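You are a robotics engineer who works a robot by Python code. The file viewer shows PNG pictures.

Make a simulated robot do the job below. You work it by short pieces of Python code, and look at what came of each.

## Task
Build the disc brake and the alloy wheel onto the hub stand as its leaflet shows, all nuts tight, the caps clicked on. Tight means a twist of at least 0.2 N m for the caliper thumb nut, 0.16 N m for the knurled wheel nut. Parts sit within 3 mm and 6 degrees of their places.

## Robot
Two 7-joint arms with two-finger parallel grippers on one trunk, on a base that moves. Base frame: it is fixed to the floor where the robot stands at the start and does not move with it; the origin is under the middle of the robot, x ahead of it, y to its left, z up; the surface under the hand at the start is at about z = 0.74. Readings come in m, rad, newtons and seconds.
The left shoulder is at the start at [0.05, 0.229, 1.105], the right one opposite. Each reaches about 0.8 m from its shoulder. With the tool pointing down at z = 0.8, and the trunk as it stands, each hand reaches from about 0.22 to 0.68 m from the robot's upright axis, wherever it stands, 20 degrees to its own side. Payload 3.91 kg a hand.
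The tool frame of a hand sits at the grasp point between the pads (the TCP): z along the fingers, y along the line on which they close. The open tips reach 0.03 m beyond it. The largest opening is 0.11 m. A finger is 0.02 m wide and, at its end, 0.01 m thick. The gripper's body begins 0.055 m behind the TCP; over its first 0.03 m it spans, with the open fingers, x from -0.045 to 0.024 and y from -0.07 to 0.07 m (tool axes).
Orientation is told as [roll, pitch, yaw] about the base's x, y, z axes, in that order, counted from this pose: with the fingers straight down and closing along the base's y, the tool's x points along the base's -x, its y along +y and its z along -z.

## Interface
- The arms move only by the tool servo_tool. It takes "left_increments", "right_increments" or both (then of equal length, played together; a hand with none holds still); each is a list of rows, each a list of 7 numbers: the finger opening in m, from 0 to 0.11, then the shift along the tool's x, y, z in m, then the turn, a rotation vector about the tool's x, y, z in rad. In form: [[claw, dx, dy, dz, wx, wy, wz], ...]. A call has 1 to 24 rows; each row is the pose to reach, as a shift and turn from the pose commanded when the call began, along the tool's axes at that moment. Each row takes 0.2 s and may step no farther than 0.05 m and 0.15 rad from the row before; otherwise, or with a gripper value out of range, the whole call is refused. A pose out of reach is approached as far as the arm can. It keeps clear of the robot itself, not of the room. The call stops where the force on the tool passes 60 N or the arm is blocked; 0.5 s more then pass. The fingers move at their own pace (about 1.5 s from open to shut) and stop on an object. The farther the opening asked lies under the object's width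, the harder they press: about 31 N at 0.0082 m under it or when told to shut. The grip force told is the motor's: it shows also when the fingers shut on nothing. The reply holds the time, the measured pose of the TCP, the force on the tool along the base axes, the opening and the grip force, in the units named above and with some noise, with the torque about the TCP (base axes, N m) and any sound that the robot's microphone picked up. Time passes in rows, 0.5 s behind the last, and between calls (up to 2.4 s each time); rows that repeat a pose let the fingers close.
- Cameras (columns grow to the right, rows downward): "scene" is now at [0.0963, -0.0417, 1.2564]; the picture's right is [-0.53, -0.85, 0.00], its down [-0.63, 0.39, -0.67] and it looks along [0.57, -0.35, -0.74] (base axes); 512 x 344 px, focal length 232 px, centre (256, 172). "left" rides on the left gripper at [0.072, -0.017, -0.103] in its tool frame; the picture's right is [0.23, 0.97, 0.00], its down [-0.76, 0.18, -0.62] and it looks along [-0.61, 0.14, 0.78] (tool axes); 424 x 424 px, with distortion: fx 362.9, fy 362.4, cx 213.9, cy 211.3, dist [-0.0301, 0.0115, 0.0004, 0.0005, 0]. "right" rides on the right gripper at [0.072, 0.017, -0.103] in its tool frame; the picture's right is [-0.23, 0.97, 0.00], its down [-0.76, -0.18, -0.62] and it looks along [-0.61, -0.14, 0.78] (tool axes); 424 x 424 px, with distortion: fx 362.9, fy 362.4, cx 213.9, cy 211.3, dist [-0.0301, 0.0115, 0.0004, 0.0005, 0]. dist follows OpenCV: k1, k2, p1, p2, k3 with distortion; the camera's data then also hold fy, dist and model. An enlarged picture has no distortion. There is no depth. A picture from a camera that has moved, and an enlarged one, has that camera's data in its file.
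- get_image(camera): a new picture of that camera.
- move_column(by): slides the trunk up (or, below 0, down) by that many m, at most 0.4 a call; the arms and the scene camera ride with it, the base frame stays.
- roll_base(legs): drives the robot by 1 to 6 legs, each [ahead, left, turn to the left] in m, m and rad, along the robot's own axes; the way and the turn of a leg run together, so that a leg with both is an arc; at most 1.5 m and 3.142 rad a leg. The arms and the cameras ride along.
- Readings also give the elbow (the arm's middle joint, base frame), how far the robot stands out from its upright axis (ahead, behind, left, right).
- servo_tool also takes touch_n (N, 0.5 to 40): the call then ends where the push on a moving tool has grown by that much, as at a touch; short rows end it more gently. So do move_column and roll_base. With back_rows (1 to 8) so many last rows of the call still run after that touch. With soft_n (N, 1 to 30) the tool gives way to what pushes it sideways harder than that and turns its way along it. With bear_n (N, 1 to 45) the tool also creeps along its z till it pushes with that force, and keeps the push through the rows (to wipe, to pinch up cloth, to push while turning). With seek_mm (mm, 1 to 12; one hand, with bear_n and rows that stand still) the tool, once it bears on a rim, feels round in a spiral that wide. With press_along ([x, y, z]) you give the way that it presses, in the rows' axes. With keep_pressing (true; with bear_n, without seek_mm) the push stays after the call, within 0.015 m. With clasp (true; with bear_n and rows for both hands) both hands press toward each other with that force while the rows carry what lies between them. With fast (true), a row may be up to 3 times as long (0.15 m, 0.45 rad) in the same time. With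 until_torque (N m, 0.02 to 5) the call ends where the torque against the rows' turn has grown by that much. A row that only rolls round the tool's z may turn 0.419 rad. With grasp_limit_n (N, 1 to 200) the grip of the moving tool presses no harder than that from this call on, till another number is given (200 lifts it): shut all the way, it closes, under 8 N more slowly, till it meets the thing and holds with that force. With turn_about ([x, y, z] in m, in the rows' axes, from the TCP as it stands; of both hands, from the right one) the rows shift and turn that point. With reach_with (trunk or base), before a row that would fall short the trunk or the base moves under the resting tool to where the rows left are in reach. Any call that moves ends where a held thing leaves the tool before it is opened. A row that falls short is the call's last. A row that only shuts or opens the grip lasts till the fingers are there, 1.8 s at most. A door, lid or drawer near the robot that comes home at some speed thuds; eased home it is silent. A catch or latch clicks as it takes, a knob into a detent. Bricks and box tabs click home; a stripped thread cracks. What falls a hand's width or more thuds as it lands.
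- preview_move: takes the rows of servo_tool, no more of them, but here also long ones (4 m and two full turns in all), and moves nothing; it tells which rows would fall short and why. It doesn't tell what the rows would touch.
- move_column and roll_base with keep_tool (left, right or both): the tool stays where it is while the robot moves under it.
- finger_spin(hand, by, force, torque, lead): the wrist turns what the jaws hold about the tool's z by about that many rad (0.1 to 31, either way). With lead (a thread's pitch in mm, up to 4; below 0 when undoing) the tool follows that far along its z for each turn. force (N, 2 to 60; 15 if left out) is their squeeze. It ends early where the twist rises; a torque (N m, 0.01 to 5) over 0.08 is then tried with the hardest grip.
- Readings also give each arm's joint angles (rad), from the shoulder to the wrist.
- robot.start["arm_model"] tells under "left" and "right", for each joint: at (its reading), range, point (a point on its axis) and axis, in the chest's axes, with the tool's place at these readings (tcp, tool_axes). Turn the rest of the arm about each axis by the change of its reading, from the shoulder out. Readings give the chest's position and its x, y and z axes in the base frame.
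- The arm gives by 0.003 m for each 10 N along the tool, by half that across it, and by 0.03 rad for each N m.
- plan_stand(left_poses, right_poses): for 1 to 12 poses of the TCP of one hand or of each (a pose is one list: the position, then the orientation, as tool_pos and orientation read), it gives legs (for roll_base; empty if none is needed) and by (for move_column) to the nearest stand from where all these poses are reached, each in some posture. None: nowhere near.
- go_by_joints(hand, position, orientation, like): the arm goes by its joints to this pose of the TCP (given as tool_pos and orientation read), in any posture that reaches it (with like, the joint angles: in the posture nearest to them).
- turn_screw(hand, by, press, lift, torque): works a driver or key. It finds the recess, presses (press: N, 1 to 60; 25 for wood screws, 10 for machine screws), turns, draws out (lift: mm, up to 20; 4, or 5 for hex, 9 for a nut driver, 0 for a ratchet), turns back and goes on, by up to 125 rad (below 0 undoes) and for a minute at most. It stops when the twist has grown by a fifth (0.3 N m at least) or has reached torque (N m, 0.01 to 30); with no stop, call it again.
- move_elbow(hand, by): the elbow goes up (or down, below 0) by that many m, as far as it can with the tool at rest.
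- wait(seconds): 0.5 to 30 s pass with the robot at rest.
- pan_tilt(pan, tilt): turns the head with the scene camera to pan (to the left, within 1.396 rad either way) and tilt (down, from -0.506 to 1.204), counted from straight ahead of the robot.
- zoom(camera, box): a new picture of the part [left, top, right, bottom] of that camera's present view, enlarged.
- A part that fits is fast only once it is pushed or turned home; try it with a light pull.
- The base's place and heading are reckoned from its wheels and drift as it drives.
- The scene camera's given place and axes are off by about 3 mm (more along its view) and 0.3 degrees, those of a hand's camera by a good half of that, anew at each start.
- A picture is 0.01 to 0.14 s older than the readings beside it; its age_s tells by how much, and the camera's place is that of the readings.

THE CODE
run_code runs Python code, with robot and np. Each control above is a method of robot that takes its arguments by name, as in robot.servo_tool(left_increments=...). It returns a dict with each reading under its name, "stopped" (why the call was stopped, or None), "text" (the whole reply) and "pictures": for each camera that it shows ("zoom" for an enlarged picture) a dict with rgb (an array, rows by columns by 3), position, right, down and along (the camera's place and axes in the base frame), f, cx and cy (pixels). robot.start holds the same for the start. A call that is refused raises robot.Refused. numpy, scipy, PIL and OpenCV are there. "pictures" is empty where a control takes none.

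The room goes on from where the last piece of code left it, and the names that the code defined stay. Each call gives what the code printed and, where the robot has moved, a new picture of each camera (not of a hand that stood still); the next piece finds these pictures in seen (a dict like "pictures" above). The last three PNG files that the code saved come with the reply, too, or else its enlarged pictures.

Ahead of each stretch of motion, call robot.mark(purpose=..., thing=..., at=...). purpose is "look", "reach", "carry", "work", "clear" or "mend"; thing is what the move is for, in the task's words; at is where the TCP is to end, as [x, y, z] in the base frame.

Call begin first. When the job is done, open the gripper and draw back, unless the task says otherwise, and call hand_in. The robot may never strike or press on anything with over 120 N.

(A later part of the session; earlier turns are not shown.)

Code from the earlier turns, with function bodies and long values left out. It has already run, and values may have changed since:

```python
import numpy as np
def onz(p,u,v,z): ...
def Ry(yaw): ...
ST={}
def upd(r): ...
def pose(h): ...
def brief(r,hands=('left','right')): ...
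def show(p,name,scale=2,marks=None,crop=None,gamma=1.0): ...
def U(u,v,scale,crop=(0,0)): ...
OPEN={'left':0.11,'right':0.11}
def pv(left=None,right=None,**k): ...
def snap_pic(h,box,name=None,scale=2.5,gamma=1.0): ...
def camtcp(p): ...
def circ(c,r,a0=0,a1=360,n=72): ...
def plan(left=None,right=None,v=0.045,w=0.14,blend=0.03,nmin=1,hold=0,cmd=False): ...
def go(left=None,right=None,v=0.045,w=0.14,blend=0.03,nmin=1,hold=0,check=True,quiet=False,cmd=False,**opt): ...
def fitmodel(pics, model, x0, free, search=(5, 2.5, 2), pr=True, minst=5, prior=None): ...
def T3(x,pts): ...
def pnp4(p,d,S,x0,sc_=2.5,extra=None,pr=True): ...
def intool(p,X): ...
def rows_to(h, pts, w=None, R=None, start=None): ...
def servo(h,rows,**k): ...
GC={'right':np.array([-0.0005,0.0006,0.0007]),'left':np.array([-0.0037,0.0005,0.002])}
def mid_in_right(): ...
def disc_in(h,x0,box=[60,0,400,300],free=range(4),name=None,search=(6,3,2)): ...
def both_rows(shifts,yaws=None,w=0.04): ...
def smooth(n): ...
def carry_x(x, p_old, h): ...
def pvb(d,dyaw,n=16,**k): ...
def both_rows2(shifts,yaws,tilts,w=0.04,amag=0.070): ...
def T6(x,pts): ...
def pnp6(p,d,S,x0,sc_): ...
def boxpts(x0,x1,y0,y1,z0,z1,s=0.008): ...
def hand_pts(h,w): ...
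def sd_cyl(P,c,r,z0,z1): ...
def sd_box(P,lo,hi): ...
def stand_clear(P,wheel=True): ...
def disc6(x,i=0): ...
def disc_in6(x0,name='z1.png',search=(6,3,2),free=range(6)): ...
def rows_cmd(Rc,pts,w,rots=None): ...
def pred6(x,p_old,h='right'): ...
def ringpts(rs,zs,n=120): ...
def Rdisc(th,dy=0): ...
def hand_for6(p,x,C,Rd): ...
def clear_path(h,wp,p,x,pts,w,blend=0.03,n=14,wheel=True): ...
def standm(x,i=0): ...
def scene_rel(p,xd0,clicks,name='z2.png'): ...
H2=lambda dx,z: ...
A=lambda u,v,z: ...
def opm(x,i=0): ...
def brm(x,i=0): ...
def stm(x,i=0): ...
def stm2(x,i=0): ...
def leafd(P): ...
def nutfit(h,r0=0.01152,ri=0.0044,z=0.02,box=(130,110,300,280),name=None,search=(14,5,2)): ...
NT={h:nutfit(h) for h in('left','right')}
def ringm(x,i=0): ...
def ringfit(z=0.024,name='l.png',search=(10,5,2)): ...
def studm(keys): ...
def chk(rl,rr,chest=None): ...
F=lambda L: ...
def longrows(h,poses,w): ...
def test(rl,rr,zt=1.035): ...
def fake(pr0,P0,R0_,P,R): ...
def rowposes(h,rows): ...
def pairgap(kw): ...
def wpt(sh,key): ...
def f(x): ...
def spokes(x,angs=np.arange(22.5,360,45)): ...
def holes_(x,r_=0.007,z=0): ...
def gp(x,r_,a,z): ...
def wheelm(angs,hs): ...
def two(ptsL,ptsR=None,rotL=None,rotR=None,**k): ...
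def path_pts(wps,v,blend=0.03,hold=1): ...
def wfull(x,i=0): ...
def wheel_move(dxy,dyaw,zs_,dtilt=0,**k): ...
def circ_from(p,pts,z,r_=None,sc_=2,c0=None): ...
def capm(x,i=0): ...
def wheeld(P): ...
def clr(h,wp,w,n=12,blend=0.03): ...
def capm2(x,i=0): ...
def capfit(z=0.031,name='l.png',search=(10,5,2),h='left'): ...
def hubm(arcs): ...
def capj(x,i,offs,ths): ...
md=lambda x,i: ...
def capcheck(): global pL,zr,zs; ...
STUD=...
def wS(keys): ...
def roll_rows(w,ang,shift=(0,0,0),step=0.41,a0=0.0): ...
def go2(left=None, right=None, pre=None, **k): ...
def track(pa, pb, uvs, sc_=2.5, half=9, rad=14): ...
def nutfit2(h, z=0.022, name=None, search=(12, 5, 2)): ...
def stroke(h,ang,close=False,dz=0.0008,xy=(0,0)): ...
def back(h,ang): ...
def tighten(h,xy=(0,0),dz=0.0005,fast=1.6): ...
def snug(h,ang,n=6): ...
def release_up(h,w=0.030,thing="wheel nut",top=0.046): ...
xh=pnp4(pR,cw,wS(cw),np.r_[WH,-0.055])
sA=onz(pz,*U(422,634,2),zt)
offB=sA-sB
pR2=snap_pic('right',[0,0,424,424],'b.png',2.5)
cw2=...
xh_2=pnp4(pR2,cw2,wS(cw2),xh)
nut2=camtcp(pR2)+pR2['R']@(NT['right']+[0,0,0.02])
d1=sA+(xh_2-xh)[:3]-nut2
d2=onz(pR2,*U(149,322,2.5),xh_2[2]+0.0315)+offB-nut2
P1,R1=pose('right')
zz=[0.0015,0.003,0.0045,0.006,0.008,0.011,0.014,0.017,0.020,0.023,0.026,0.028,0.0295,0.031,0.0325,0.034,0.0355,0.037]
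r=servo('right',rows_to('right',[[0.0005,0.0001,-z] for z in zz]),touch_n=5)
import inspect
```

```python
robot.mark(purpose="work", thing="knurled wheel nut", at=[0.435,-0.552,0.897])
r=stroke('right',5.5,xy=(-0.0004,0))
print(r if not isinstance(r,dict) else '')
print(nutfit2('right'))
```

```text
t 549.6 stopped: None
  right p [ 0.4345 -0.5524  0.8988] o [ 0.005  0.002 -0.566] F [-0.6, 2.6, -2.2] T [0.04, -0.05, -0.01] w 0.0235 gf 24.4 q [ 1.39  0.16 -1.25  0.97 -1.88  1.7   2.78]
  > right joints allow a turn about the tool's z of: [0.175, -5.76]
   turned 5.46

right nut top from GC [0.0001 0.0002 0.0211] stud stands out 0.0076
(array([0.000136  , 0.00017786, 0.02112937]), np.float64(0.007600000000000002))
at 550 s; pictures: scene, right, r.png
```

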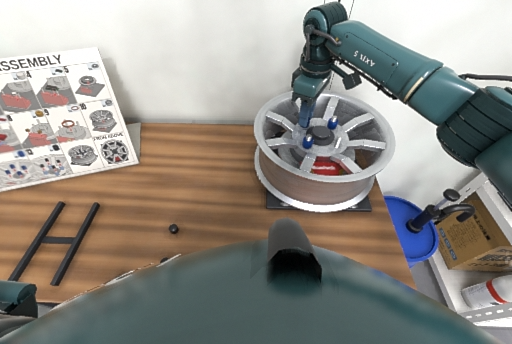

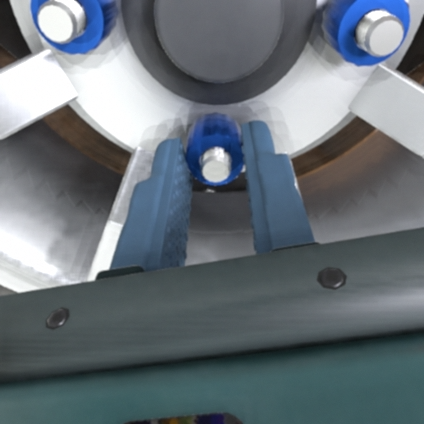

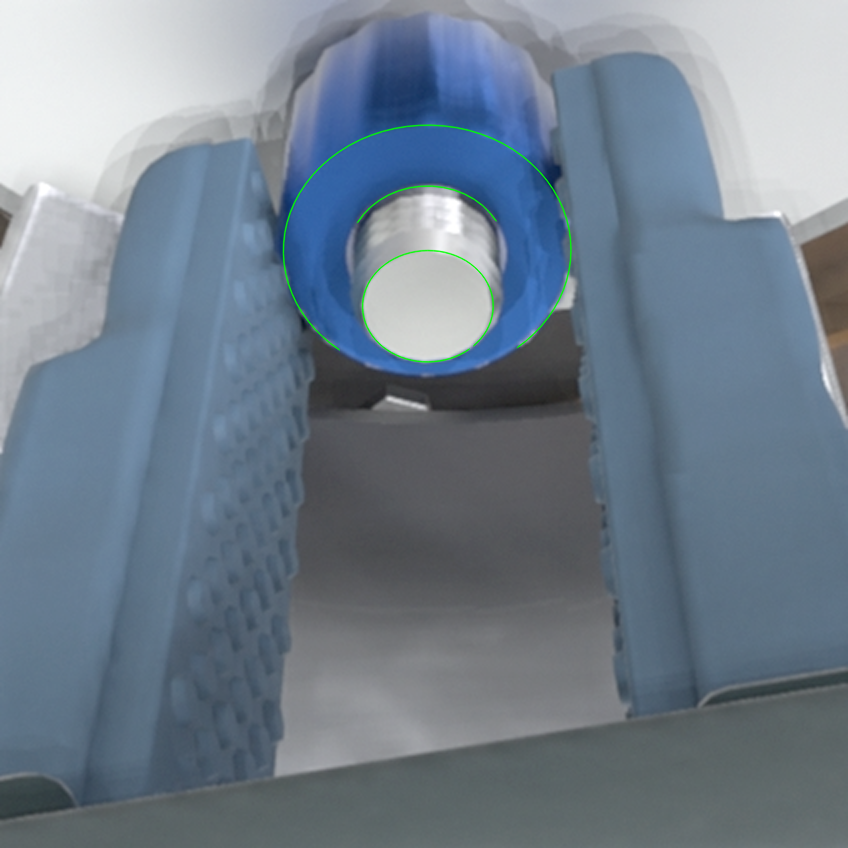

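```python
r=back('right',5.5)
r=stroke('right',5.5,close=True,dz=0.0014)
print(nutfit2('right'))
```

```text
t 553.6 stopped: None
  right p [ 0.4354 -0.5528  0.8981] o [ 0.002 -0.003 -1.348] F [0.8, -0.1, 0.2] T [0.01, -0.03, -0.01] w 0.0302 gf 0.1 q [ 1.5   0.18 -1.48  0.97 -1.67  1.59 -2.7 ]
  > right joints allow a turn about the tool's z of: [5.76, -0.175]
t 558.0 stopped: None
  right p [ 0.4357 -0.5527  0.8977] o [ 0.002  0.001 -0.567] F [1.0, 0.3, -2.1] T [-0.07, -0.04, -0.03] w 0.0238 gf 30.8 q [ 1.38  0.15 -1.24  0.97 -1.9   1.7   2.78]
  > right joints allow a turn about the tool's z of: [0.175, -5.76]
   turned 5.47
right nut top from GC [-0.0003 -0.      0.023 ] stud stands out 0.0086
(array([-2.69900401e-04, -2.19764871e-05,  2.29785477e-02]), np.float64(0.008600000000000003))
at 558 s; pictures: scene, r.png
```

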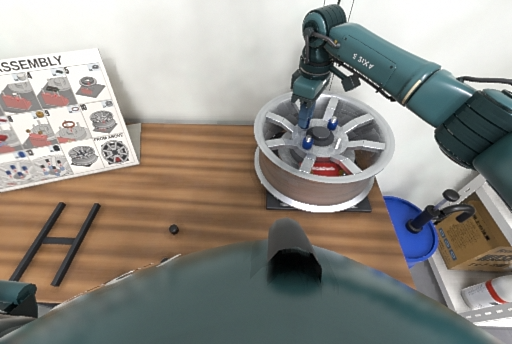

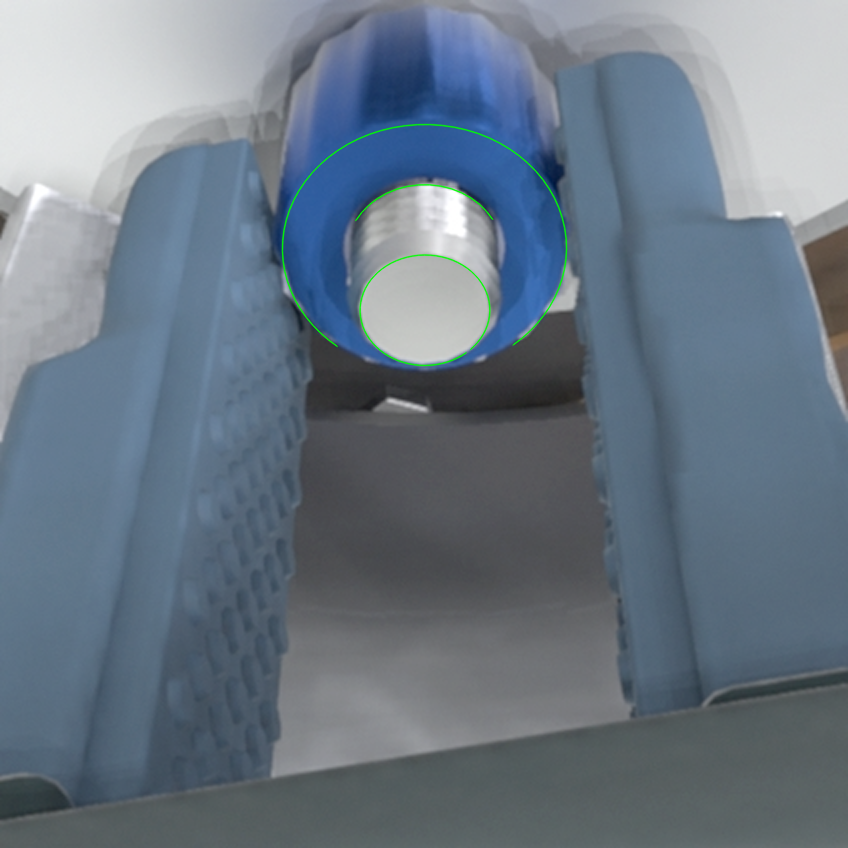

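```python
r=back('right',5.5)
r=stroke('right',5.5,close=True,dz=0.0014)
print(nutfit2('right'))
```

```text
t 562.7 stopped: None
  right p [ 0.4351 -0.5538  0.8972] o [ 1.000e-03 -2.000e-03 -1.353e+00] F [0.4, 0.5, -0.6] T [0.01, -0.01, -0.03] w 0.0299 gf 0.1 q [ 1.5   0.18 -1.49  0.96 -1.67  1.59 -2.69]
  > right joints allow a turn about the tool's z of: [5.76, -0.175]
t 566.7 stopped: None
  right p [ 0.4358 -0.5528  0.8964] o [ 0.002  0.    -0.566] F [2.4, -0.4, 0.1] T [0.02, 0.0, 0.05] w 0.0232 gf 24.4 q [ 1.36  0.15 -1.23  0.97 -1.91  1.7   2.78]
  > right joints allow a turn about the tool's z of: [0.175, -5.76]
   turned 5.47
right nut top from GC [ 0.0009 -0.0004  0.0211] stud stands out 0.0100
(array([ 0.00091294, -0.00037301,  0.02113776]), np.float64(0.010000000000000002))
at 567 s; pictures: scene, r.png
```

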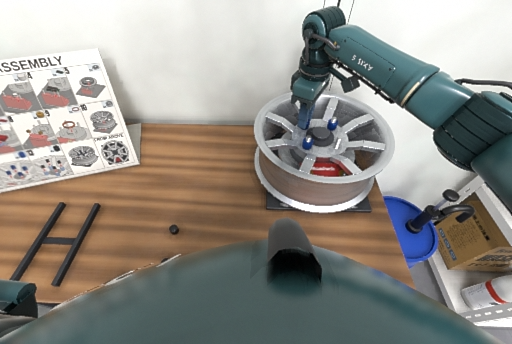

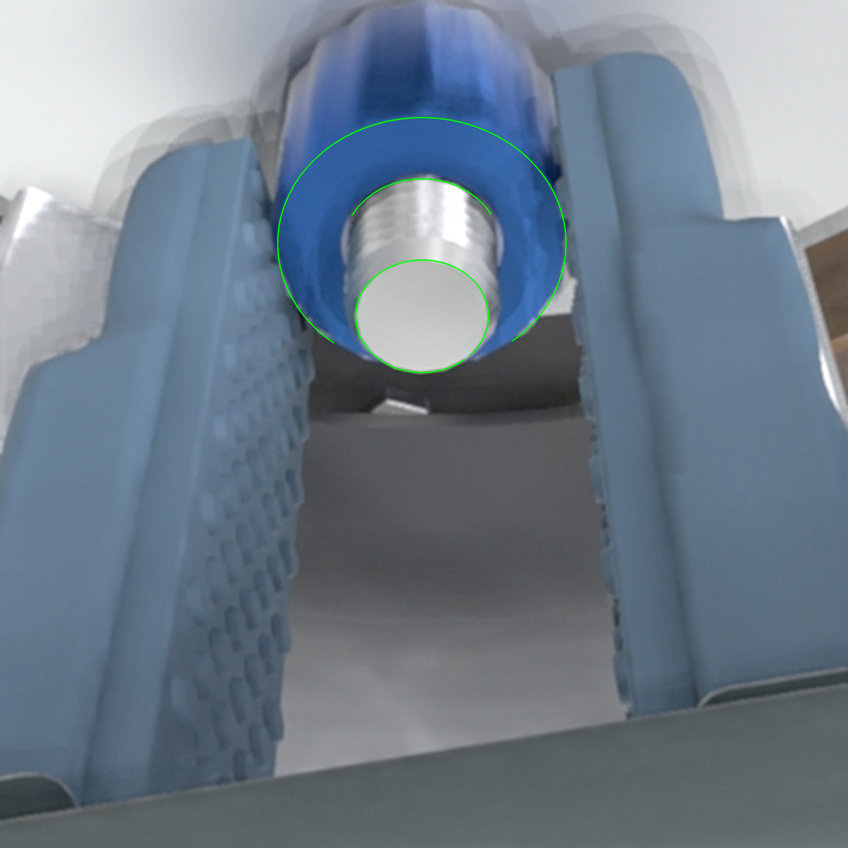

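```python
r=back('right',4.0)
r=tighten('right')
print(nutfit2('right'))
```

```text
t 570.1 stopped: None
  right p [ 0.4359 -0.5516  0.8982] o [ 1.000e-03 -4.000e-03 -2.847e+00] F [-0.7, -0.2, 0.3] T [0.02, 0.03, -0.04] w 0.0305 gf 0.0 q [ 1.48  0.18 -1.44  0.98 -1.72  1.61 -1.19]
  > right joints allow a turn about the tool's z of: [4.189, -1.745]
t 573.4 stopped: stopped in row 13 (right hand): the torque grew by the amount asked; the commanded pose is now the measured one
  right p [ 0.4352 -0.5525  0.8981] o [0.004 0.    1.372] F [-0.4, 0.2, -0.2] T [0.0, 0.02, -0.08] w 0.0236 gf 30.8 q [ 1.45  0.17 -1.38  0.98 -1.77  1.64  0.87]
  > right joints allow a turn about the tool's z of: [2.094, -3.84]
  > stopped in row 13 (right hand): the torque grew by the amount asked; the commanded pose is now the measured one
   turned 2.06
right nut top from GC [0.0002 0.     0.0236] stud stands out 0.0108
(array([1.98736702e-04, 3.95587530e-05, 2.36169781e-02]), np.float64(0.010800000000000004))
at 573 s; pictures: scene, right, r.png
```

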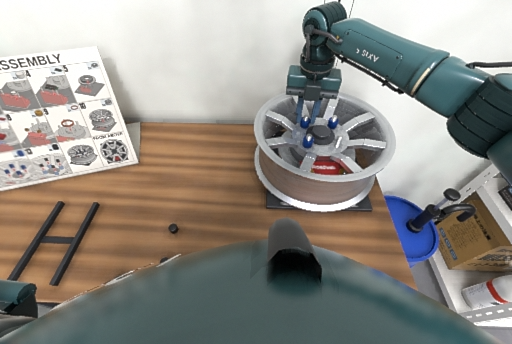

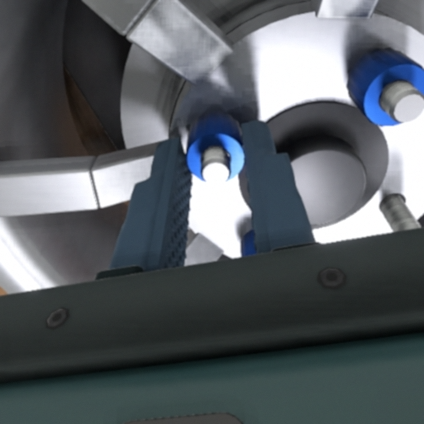

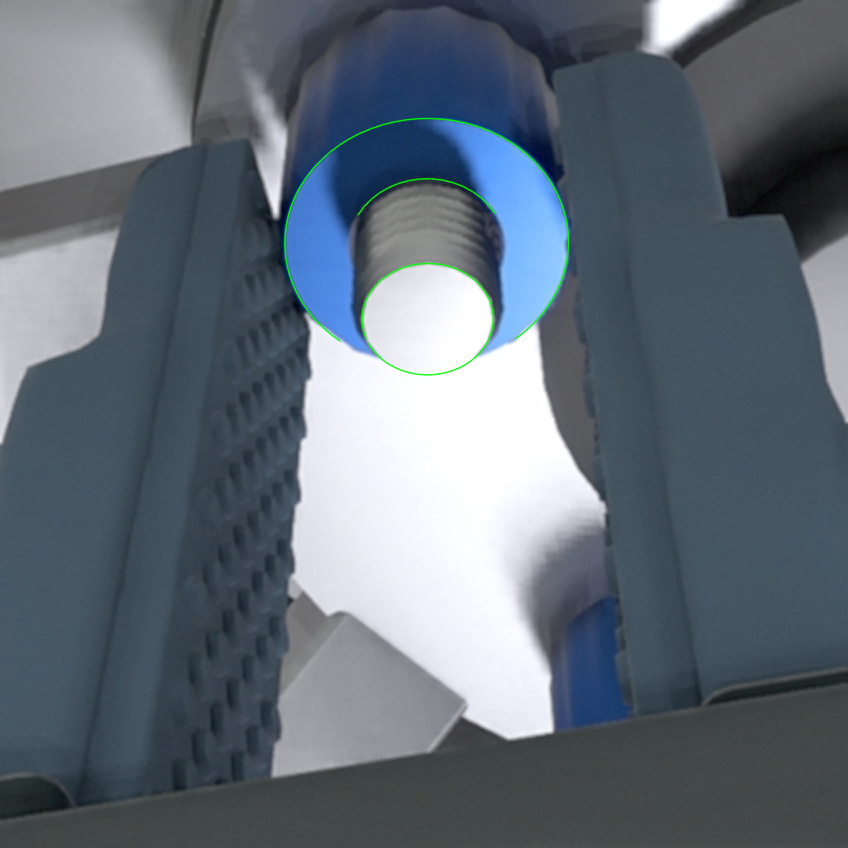

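```python
r=snug('right',0.25)
```

```text
t 575.7 stopped: None
  right p [ 0.4352 -0.5525  0.8981] o [7.000e-03 1.000e-03 1.121e+00] F [-1.6, 1.6, 0.7] T [0.04, 0.02, 0.13] w 0.0237 gf 30.9 q [ 1.44  0.17 -1.38  0.97 -1.78  1.65  1.11]
  > right joints allow a turn about the tool's z of: [1.92, -4.014]
   turned 0.24 torque 0.13
at 576 s; pictures: scene, right
```

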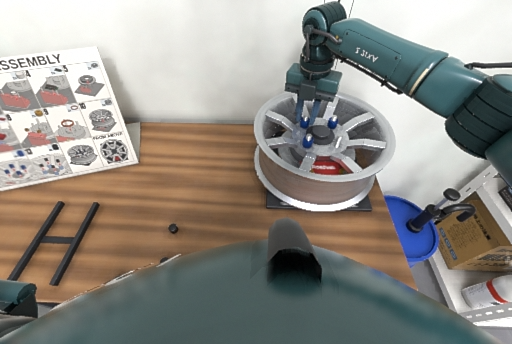

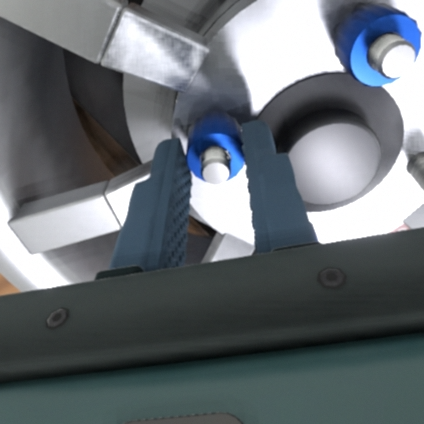

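```python
r=snug('right',0.25)
```

```text
t 577.1 stopped: None
  right p [ 0.4355 -0.5522  0.898 ] o [0.01  0.006 0.88 ] F [-1.9, 0.5, 0.0] T [0.02, 0.05, 0.24] w 0.0234 gf 29.1 q [ 1.44  0.17 -1.37  0.97 -1.79  1.65  1.36]
  > right joints allow a turn about the tool's z of: [1.571, -4.363]
   turned 0.25 torque 0.24
at 577 s; pictures: scene, right
```

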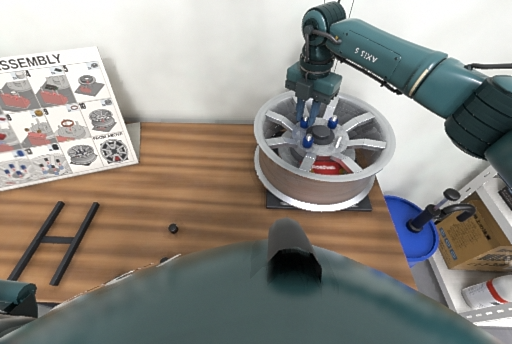

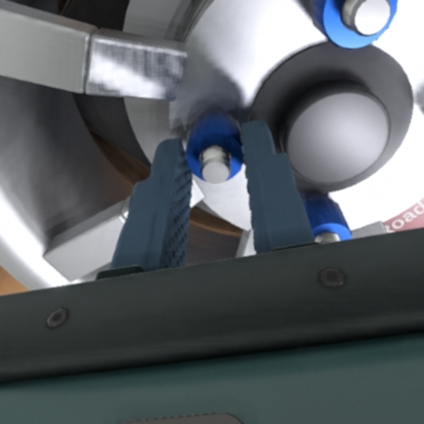

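```python
r=robot.wait(seconds=0.5)
print(r['text'][:1500])
print(ST['left_tool_pos'],ST['left_orientation'],ST['left_joint angles'],OPEN, NT, GC)
```

```text
clock: 577.6
left_tool_pos: [1.267, -0.239, 0.7823]
left_orientation: [0.002, -0.005, 1.894]
left_force: [0.6, 0.2, -0.2]
left_mean force: [0.18, 0.11, -0.03]
left_torque: [-0.01, -0.04, 0.02]
left_grip_width: 0.0232
left_gripper_force: 24.6
left_joint angles: [1.662, 1.874, -2.089, 1.196, -1.429, 1.162, -0.258]
left_elbow: [1.1014, -0.0166, 1.0871]
right_tool_pos: [0.4355, -0.5522, 0.898]
right_orientation: [0.008, 0.004, 0.88]
right_force: [-2.4, 1.0, 0.5]
right_mean force: [-2.32, 0.56, 0.44]
right_torque: [0.04, 0.06, 0.21]
right_grip_width: 0.0234
right_gripper_force: 29.6
right_joint angles: [1.44, 0.166, -1.368, 0.972, -1.787, 1.653, 1.356]
right_elbow: [0.2685, -0.3065, 1.0708]
trunk travel left (down, up): [-0.326, 0.177]
robot x, y, heading: [0.5684, 0.0156, -1.693]
stands out: [0.659, 0.295, 0.795, 0.331]
chest position: [0.5693, 0.0185, 1.105]
chest axes: [[-0.1197, -0.9928, 0.0001], [0.9928, -0.1197, 0.0002], [-0.0002, 0.0001, 1.0]]
head pan, tilt: [0.099, 0.899]
[1.267, -0.239, 0.7822] [0.002, -0.005, 1.894] [1.662, 1.874, -2.089, 1.196, -1.428, 1.162, -0.258] {'left': 0.0165, 'right': 0.0165} {'left': array([-3.94592196e-03,  1.00129058e-05,  2.41872350e-02]), 'right': array([-0.00098017,  0.00072705,  0.02222644])} {'right': array([-0.0005,  0.0006,  0.0007]), 'left': array([-0.0037,  0.0005,  0.002 ])}
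at 578 s; pictures: scene
```

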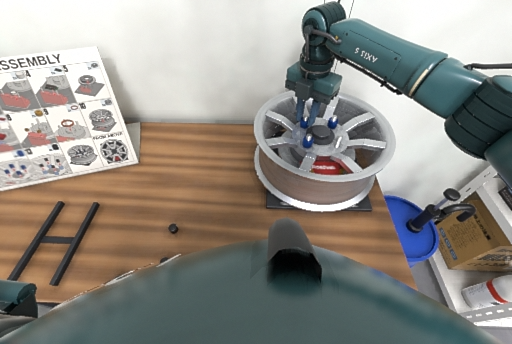

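```python
r=snug('right',0.13,n=4)
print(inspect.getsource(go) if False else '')
```

```text
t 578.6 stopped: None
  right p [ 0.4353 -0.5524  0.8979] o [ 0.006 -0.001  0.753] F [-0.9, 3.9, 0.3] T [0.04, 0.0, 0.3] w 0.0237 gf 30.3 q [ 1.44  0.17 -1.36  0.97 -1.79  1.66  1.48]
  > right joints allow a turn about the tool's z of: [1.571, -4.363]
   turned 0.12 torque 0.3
at 579 s; pictures: scene, right
```

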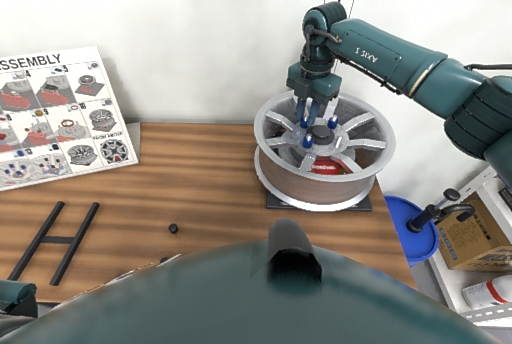

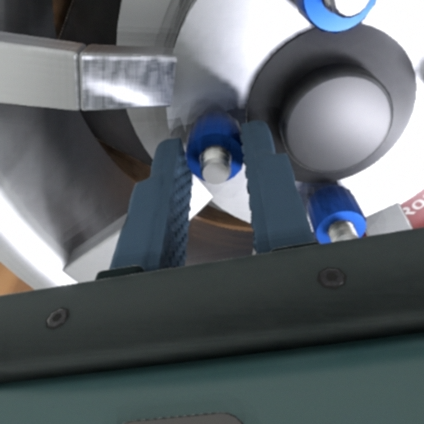

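```python
release_up('right')
wr=[((0.425,-0.535,0.965),None,0.03),((0.23,-0.30,0.965),1.0,0.03)]
wl=[((1.262,-0.24,0.84),1.92),((1.10,-0.25,0.92),2.2),((0.88,-0.29,0.955),2.6)]
print(clr('right',wr,0.03))
pv(left=wl,right=wr)
kw=plan(wl,wr); print(pairgap(kw))
```

```text
t 580.5 stopped: None
  right p [ 0.4337 -0.5494  0.9445] o [-0.002  0.004  0.744] F [0.5, -0.8, 0.3] T [-0.02, -0.01, 0.01] w 0.0306 gf 0.1 q [ 1.51  0.17 -1.33  0.99 -1.75  1.73  1.5 ]
  > right joints allow a turn about the tool's z of: [1.571, -4.363]
[0.033, 0.049, 0.054, 0.054, 0.054, 0.054, 0.054, 0.054, 0.054, 0.058, 0.075, 0.099]
12 every row is in reach
[[ 0.765  0.753  0.726  0.698  0.671  0.645  0.616  0.589  0.562  0.537
   0.519  0.51 ]
 [ 0.15   0.173  0.191  0.208  0.225  0.241  0.251  0.26   0.268  0.273
   0.278  0.28 ]
 [-0.338 -0.338 -0.338 -0.337 -0.336 -0.336 -0.339 -0.341 -0.344 -0.351
  -0.357 -0.36 ]]
at 580 s; pictures: scene, right
```

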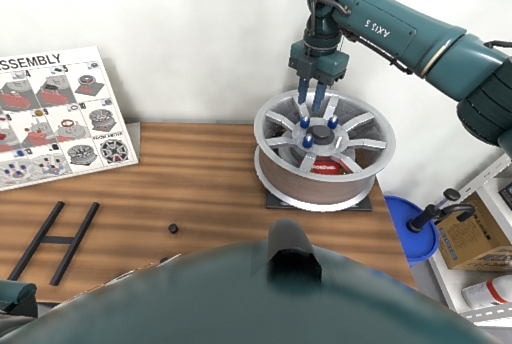

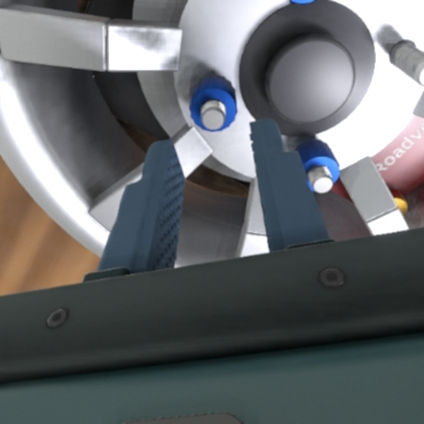

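```python
def go3(left=None,right=None,kl={},kr={},lag=None,dry=False,**opt):
    kw={}
    if left is not None: kw.update(plan(left=left,**kl))
    if right is not None: kw.update(plan(right=right,**kr))
    for h,n in (lag or {}).items(): kw[h+'_increments']=[[OPEN[h],0,0,0,0,0,0]]*n+kw[h+'_increments']
    print({k:len(v) for k,v in kw.items()})
    n=max(len(v) for v in kw.values()); assert n<=24,n
    for key in kw: kw[key]+=[kw[key][-1]]*(n-len(kw[key]))
    if len(kw)==2: g_=pairgap(kw); print('hands gap',g_[0].min(),'leaflet',g_[1].min()); assert g_[0].min()>0.03
    t=robot.preview_move(**kw)['text']; assert 'every row is in reach' in t,t
    if dry: return kw
    r=upd(robot.servo_tool(**kw,**opt))
    for key,rows in kw.items(): OPEN[key.split('_')[0]]=rows[-1][0]
    brief(r,[key.split('_')[0] for key in kw]); return r
Rl_=Ry(3.25); off=Rl_@NT['left']
hov=np.array([STUD['-+'][0]-off[0],STUD['-+'][1]-off[1],0.9635]); print(hov)
wl=[((1.255,-0.24,0.83),1.92),((1.10,-0.26,0.90),2.2),((0.70,-0.37,0.965),2.8),(hov,3.25)]
wr=[((0.42,-0.53,0.965),None,0.03),((0.22,-0.29,0.965),1.0,0.03)]
kw=go3(wl,wr,kl=dict(v=0.0495),dry=True); print(pairgap(kw)[0]); print(clr('left',wl,0.024,n=16))
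```

```text
[ 0.37161557 -0.47817597  0.9635    ]
{'left_increments': 22, 'right_increments': 9}
hands gap 0.102 leaflet 0.152
[0.764 0.745 0.717 0.692 0.668 0.644 0.623 0.597 0.562 0.516 0.472 0.427
 0.383 0.341 0.299 0.259 0.22  0.186 0.152 0.126 0.109 0.102]
[0.68, 0.659, 0.6, 0.543, 0.482, 0.421, 0.361, 0.304, 0.251, 0.196, 0.138, 0.083, 0.053, 0.053, 0.053, 0.052]
at 580 s; pictures: scene
```

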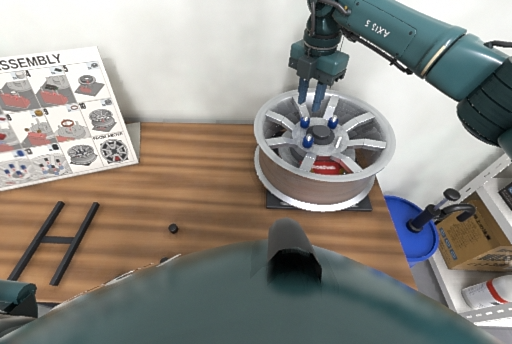

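```python
robot.mark(purpose="carry",thing="knurled wheel nut",at=[float(a) for a in hov])
r=go3(wl,wr,kl=dict(v=0.0495,hold=1))
pL4=snap_pic('left',(0,0,424,424),'l.png',2.5,gamma=0.8)
```

```text
{'left_increments': 23, 'right_increments': 9}
hands gap 0.102 leaflet 0.152
t 585.5 stopped: None
  left p [ 0.3712 -0.4785  0.9626] o [ 2.000e-03  0.000e+00 -3.031e+00] F [0.6, 1.1, 0.6] T [0.0, 0.01, -0.01] w 0.0232 gf 24.3 q [ 1.68 -0.38 -1.57  0.58 -1.49  1.63  2.76]
  right p [ 0.2224 -0.2922  0.9657] o [0.005 0.    0.996] F [0.1, 0.4, -0.4] T [0.01, -0.01, -0.02] w 0.0306 gf 0.1 q [ 1.43  1.3  -1.22  2.19 -1.48  1.77  1.35]
  > left joints allow a turn about the tool's z of: [5.76, -0.175]
  > right joints allow a turn about the tool's z of: [1.571, -4.363]
at 585 s; pictures: scene, right, left, l.png
```

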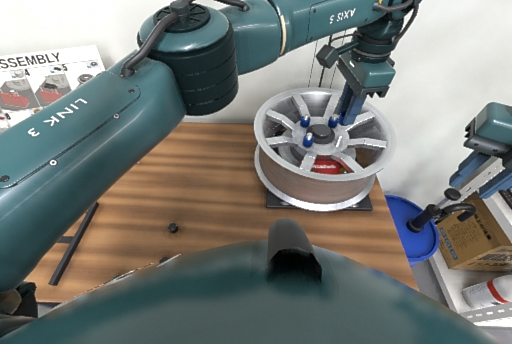

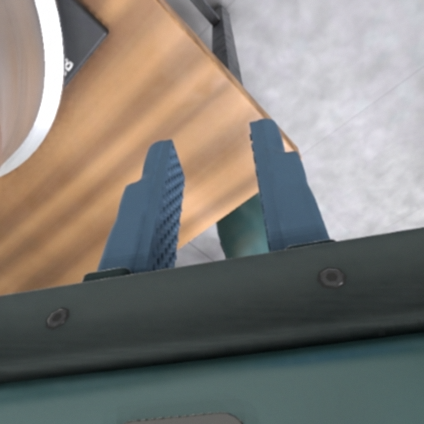

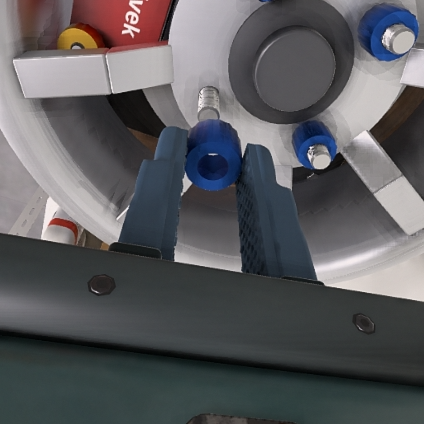

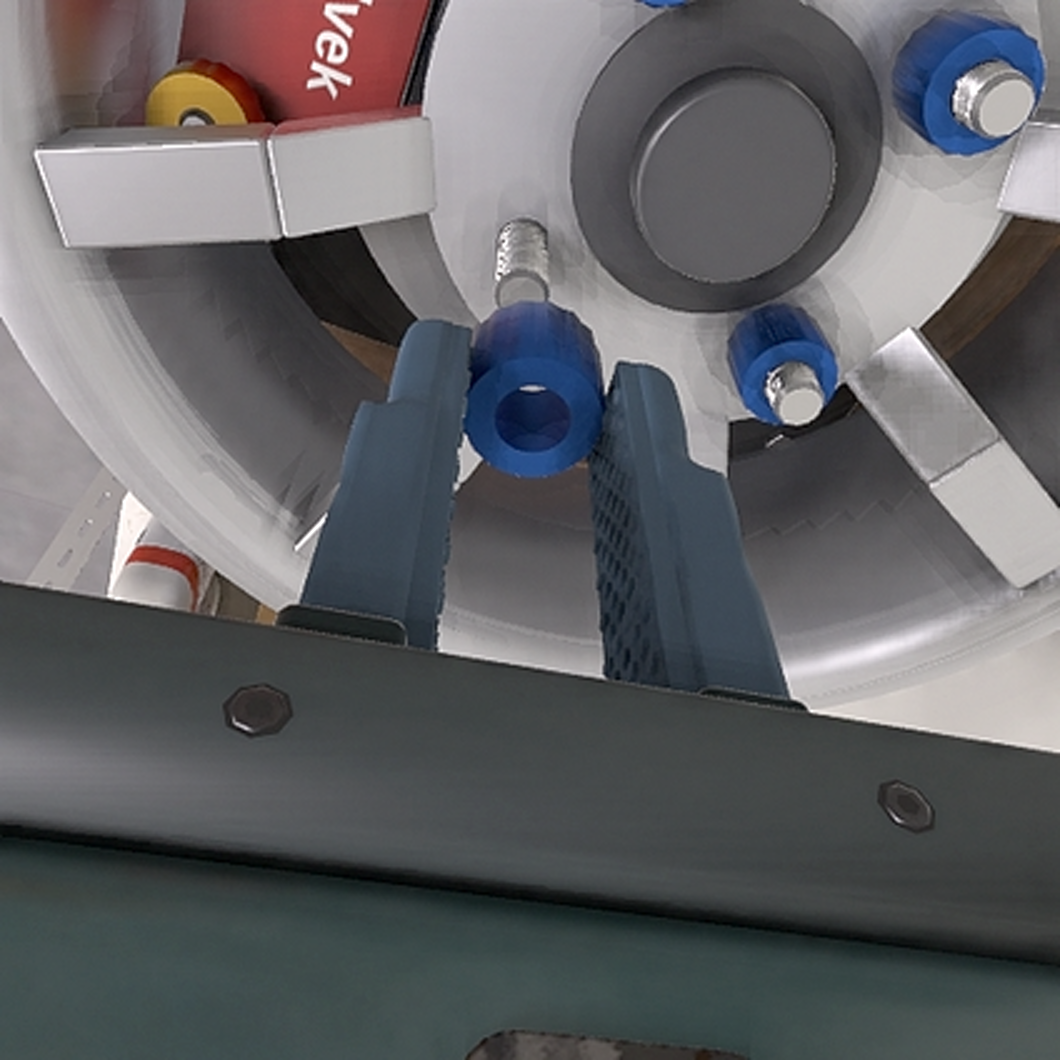

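```python
cw4={('r',112.5,-1):(430,119),('r',112.5,1):(434,209),('k',112.5,-1):(270,138),('k',112.5,1):(279,237),('e',112.5,-1):(36,152),('e',112.5,1):(66,246),
     ('r',247.5,-1):(845,380),('r',247.5,1):(912,328),('k',247.5,-1):(931,483),('k',247.5,1):(1001,440),('e',247.5,-1):(1021,587),('r',292.5,-1):(1000,209),
     ('s',225):(799,403),('s',315):(1004,104)}
xh_4=pnp4(pL4,cw4,wS(cw4),[0.401,-0.5158,0.8515,-0.056])
tip=T3(xh_4,np.array([wS([('s',135)])[('s',135)]]))[0]
pz=snap_pic('left',(165,75,265,195))
o,_=None,None
NTl=NT['left']; nb=camtcp(pz)+pz['R']@(NTl+[0,0,0.02]); nt=camtcp(pz)+pz['R']@NTl
print('tip',tip,'nut bottom',nb,'diff',tip-nb)
show(pz,'l.png',2.5,marks=[circ(tip,0.005),circ(nt,0.01152),circ(nb,0.01152),circ(nt,0.0064),circ(tip-[0,0,0.032],0.0066)],gamma=0.8)
```

```text
[ 0.398  -0.5171  0.851  -0.0527] rms 1.11
tip [ 0.36457564 -0.47990582  0.88302064] nut bottom [ 0.36892788 -0.48008059  0.91834708] diff [-0.00435223  0.00017477 -0.03532644]
at 585 s; pictures: l.png
```

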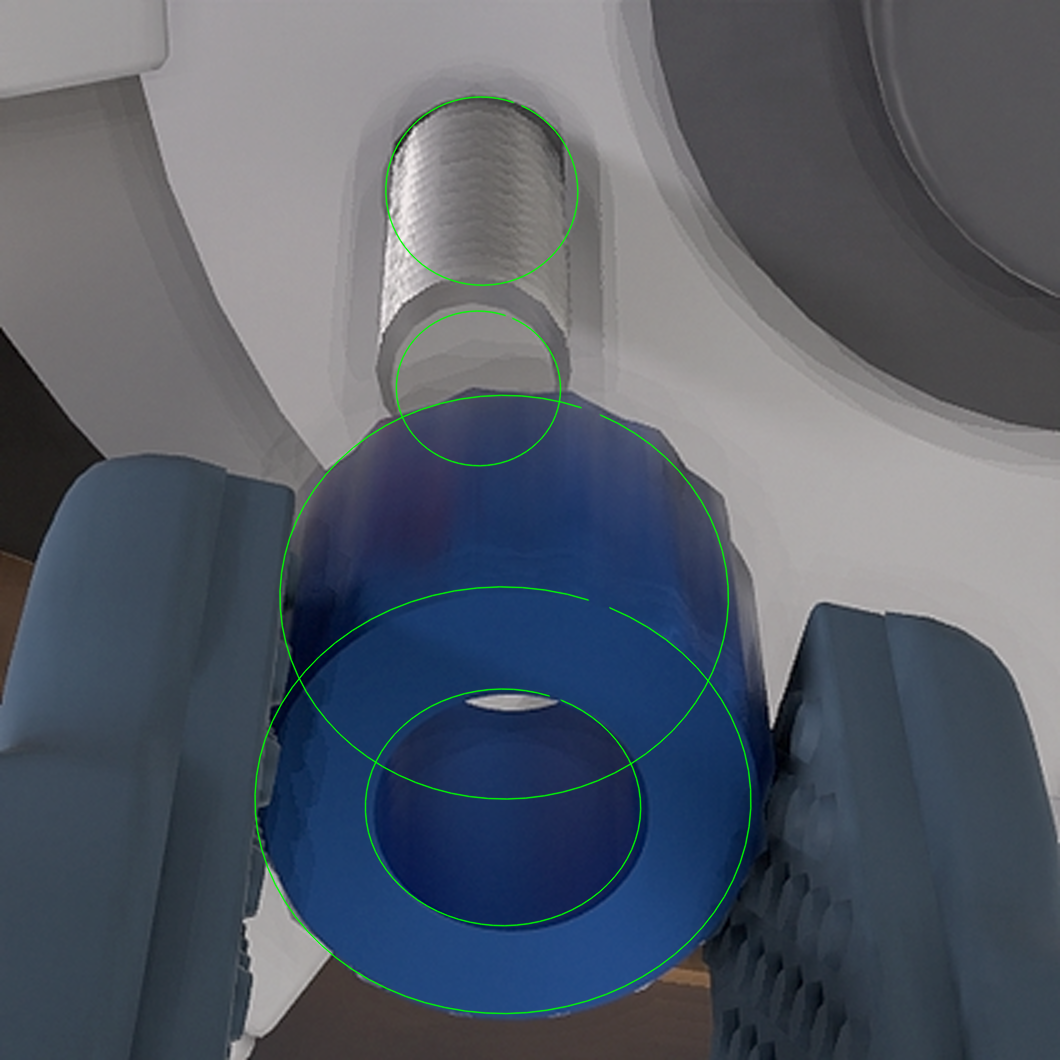

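```python
th=np.degrees(np.arctan2(*(np.array(pz['position'])-nt)[[1,0]]))
md=lambda x,i=0:[(circ(x[:3],0.01152,th+40,th+320,n=60),False,0),(circ(x[:3],0.0064),True,0)]
xn=fitmodel([pz],md,nt,[0,1],search=(6,3,2)); NT['left']=intool(pz,xn); print(NT['left'])
tipc=onz(pz,*U(474,382,2.5),tip[2]); print(tipc-tip)
nb=camtcp(pz)+pz['R']@(NT['left']+[0,0,0.02]); d=tipc-nb; print(d)
P,R=pose('left'); tg=P+d+[0,0,0.004]
robot.mark(purpose="carry",thing="knurled wheel nut",at=[float(a) for a in P+d-[0,0,0.026]])
r=go(left=[(P+[d[0],d[1],-0.018],None),(tg,None)],v=0.012,blend=0.008,hold=1)
pL5=snap_pic('left',(0,0,424,424),'l0.png',2.5,gamma=0.8)
```

```text
fit n 121 mad px 0.24 [ 0.3688 -0.4805  0.9383]
[-0.00416217  0.00046181  0.02418814]
[0.00034926 0.00038013 0.        ]
[-0.00383791  0.0010278  -0.03532644]
t 586.8 stopped: None
  left p [ 0.3673 -0.4771  0.9316] o [ 2.000e-03  2.000e-03 -3.033e+00] F [-0.5, 0.4, -0.8] T [-0.02, -0.01, -0.01] w 0.0232 gf 24.8 q [ 1.62 -0.39 -1.6   0.57 -1.51  1.59  2.76]
  > left joints allow a turn about the tool's z of: [5.76, -0.175]
at 587 s; pictures: scene, left, l0.png
```

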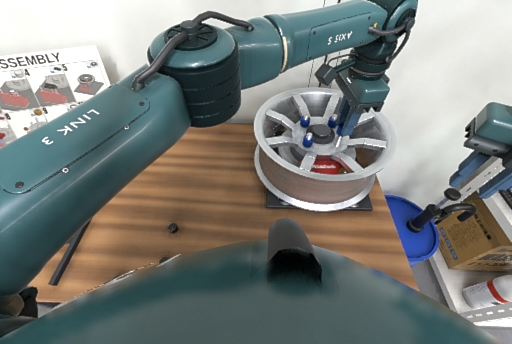

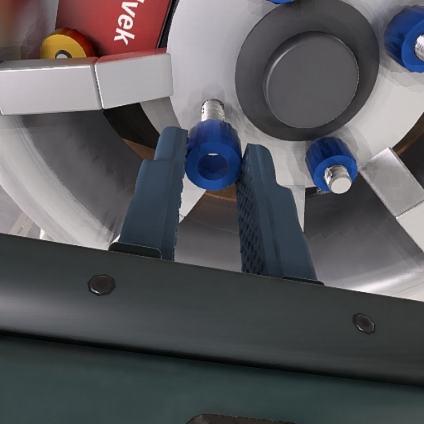

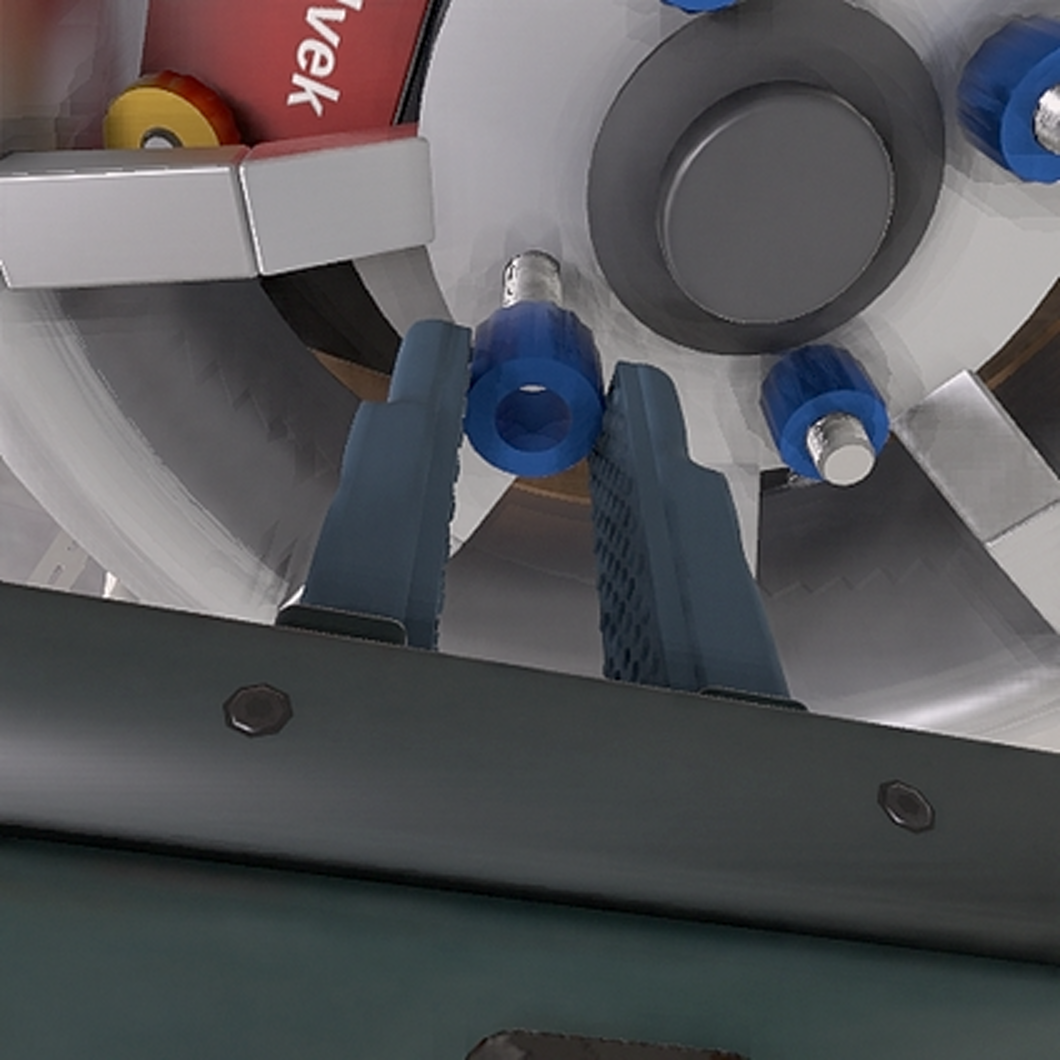

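```python
cw5={('r',112.5,-1):(428,139),('r',112.5,1):(433,241),('k',112.5,-1):(241,163),('k',112.5,1):(256,275),('e',112.5,1):(8,288),
     ('r',247.5,-1):(891,427),('r',247.5,1):(970,370),('k',247.5,-1):(987,543),('s',225):(848,464)}
xh_5=pnp4(pL5,cw5,wS(cw5),xh_4)
tip=T3(xh_5,np.array([wS([('s',135)])[('s',135)]]))[0]
pz=snap_pic('left',(165,85,265,195))
nb=camtcp(pz)+pz['R']@(NT['left']+[0,0,0.02]); nt=camtcp(pz)+pz['R']@NT['left']
print('tip',tip,'nut bottom',nb,'diff',tip-nb)
show(pz,'l.png',2.5,marks=[circ(tip,0.006),circ(nt,0.01152),circ(nb,0.01152),circ(nt,0.0064),circ(tip-[0,0,0.032],0.0066),circ(tip-[0,0,0.015],0.006)],gamma=0.8)
```

```text
[ 0.3976 -0.5165  0.8516 -0.0585] rms 0.86
tip [ 0.36435454 -0.47911359  0.88363018] nut bottom [ 0.36480358 -0.47867406  0.88909505] diff [-0.00044903 -0.00043953 -0.00546487]
at 587 s; pictures: l.png
```

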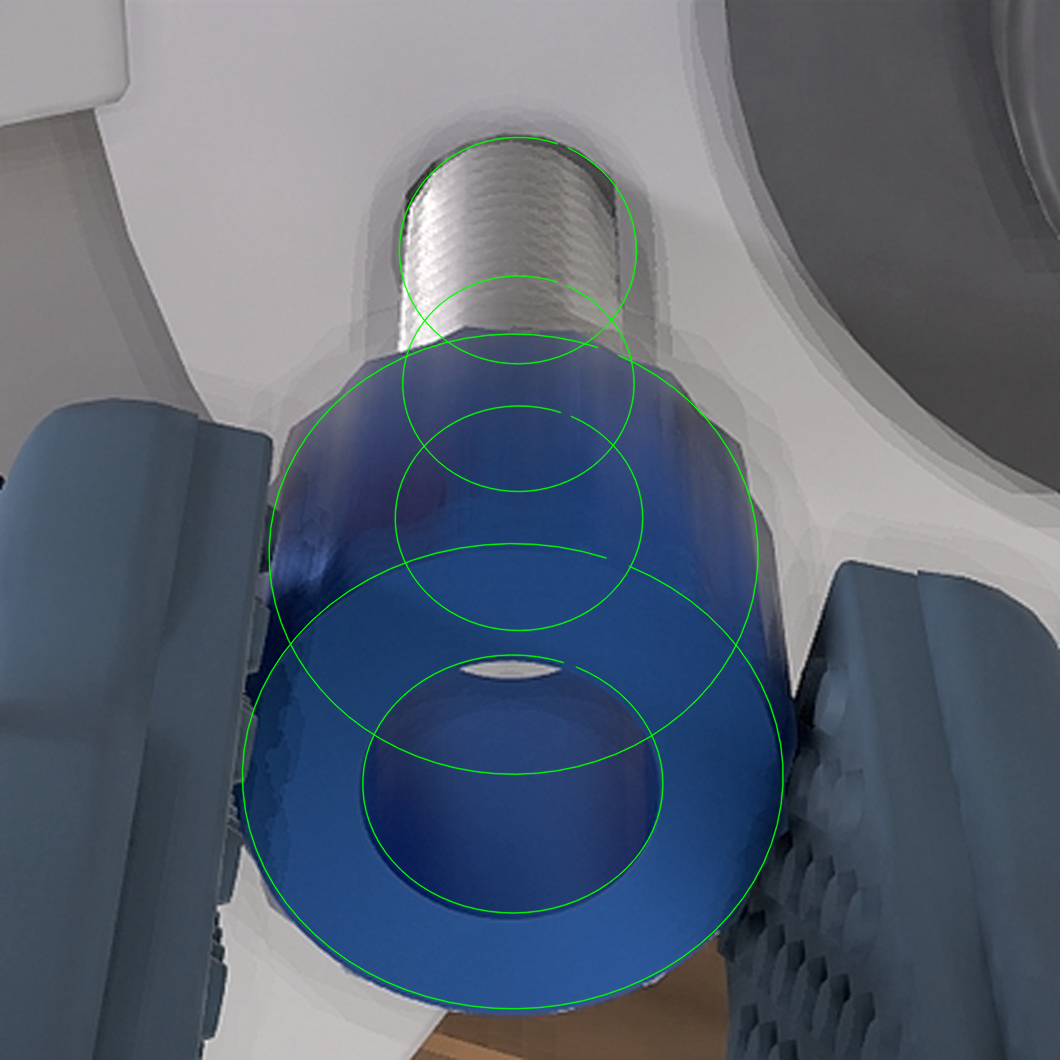

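```python
pts=[[-0.0002,0,-z] for z in (0.002,0.005,0.008,0.012,0.016,0.020,0.024,0.027,0.029,0.031,0.033,0.0345)]
r=servo('left',rows_to('left',pts),touch_n=5)
print(nutfit2('left',z=0.021))
```

```text
t 588.2 stopped: stopped in row 5 (left hand): the force on the tool changed by as much as was asked; the commanded pose now lies on the row's line, as far along as the tool got
  left p [ 0.3657 -0.4764  0.9275] o [ 2.000e-03  2.000e-03 -3.033e+00] F [0.4, 0.4, -0.5] T [-0.04, 0.0, 0.03] w 0.0232 gf 24.7 q [ 1.61 -0.39 -1.6   0.58 -1.51  1.58  2.77]
  > left joints allow a turn about the tool's z of: [5.76, -0.175]
  > stopped in row 5 (left hand): the force on the tool changed by as much as was asked; the commanded pose now lies on the row's line, as far along as the tool got
left nut top from GC [-0.0003 -0.0001  0.0218] stud stands out 0.0096
(array([-3.47402580e-04, -9.53888938e-05,  2.18135986e-02]), np.float64(0.009600000000000004))
at 588 s; pictures: scene, left, l.png
```

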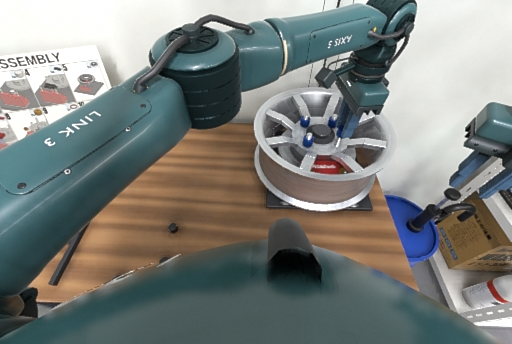

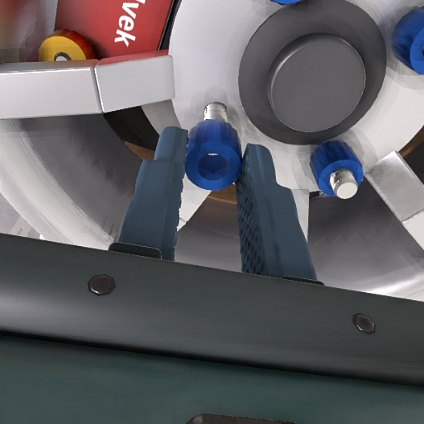

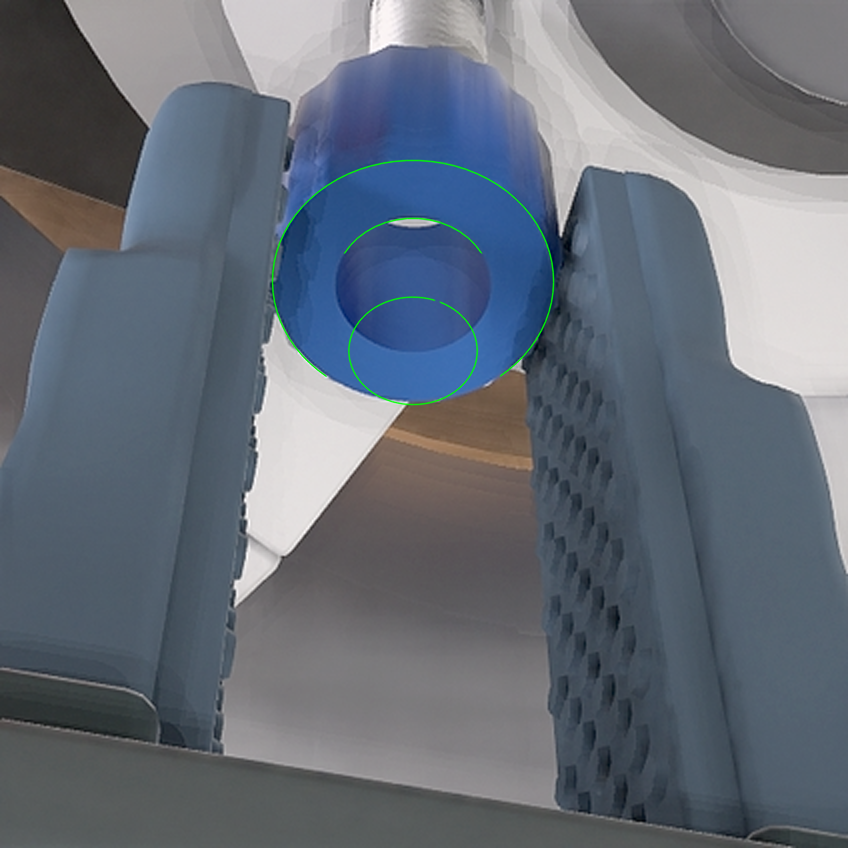

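```python
pL6=snap_pic('left',(0,0,424,424))
cw6=track(pL5,pL6,cw5); print(len(cw6),cw6)
xh_6=pnp4(pL6,cw6,wS(cw6),xh_5)
tip=T3(xh_6,np.array([wS([('s',135)])[('s',135)]]))[0]
pz=snap_pic('left',(165,85,265,195))
nb=camtcp(pz)+pz['R']@(NT['left']+[0,0,0.02]); nt=camtcp(pz)+pz['R']@NT['left']
print('tip',tip,'nut bottom',nb,'diff',tip-nb)
show(pz,'l.png',2.5,marks=[circ(tip,0.006),circ(nt,0.01152),circ(nb,0.01152),circ(nt,0.0064),circ(tip-[0,0,0.032],0.0066),circ(tip-[0,0,0.015],0.006)],gamma=0.8)
```

```text
8 {('r', 112.5, -1): (432.375, 144.0), ('r', 112.5, 1): (437.375, 248.5), ('k', 112.5, -1): (241.0, 169.25), ('k', 112.5, 1): (256.625, 283.75), ('r', 247.5, -1): (906.0, 438.25), ('r', 247.5, 1): (985.625, 378.75), ('k', 247.5, -1): (1002.0, 554.875), ('s', 225): (862.375, 476.5)}
[ 0.3981 -0.5172  0.8525 -0.0563] rms 0.90
tip [ 0.36482479 -0.4799495   0.88447374] nut bottom [ 0.36420358 -0.47807406  0.88509505] diff [ 0.00062121 -0.00187544 -0.00062131]
at 588 s; pictures: l.png
```

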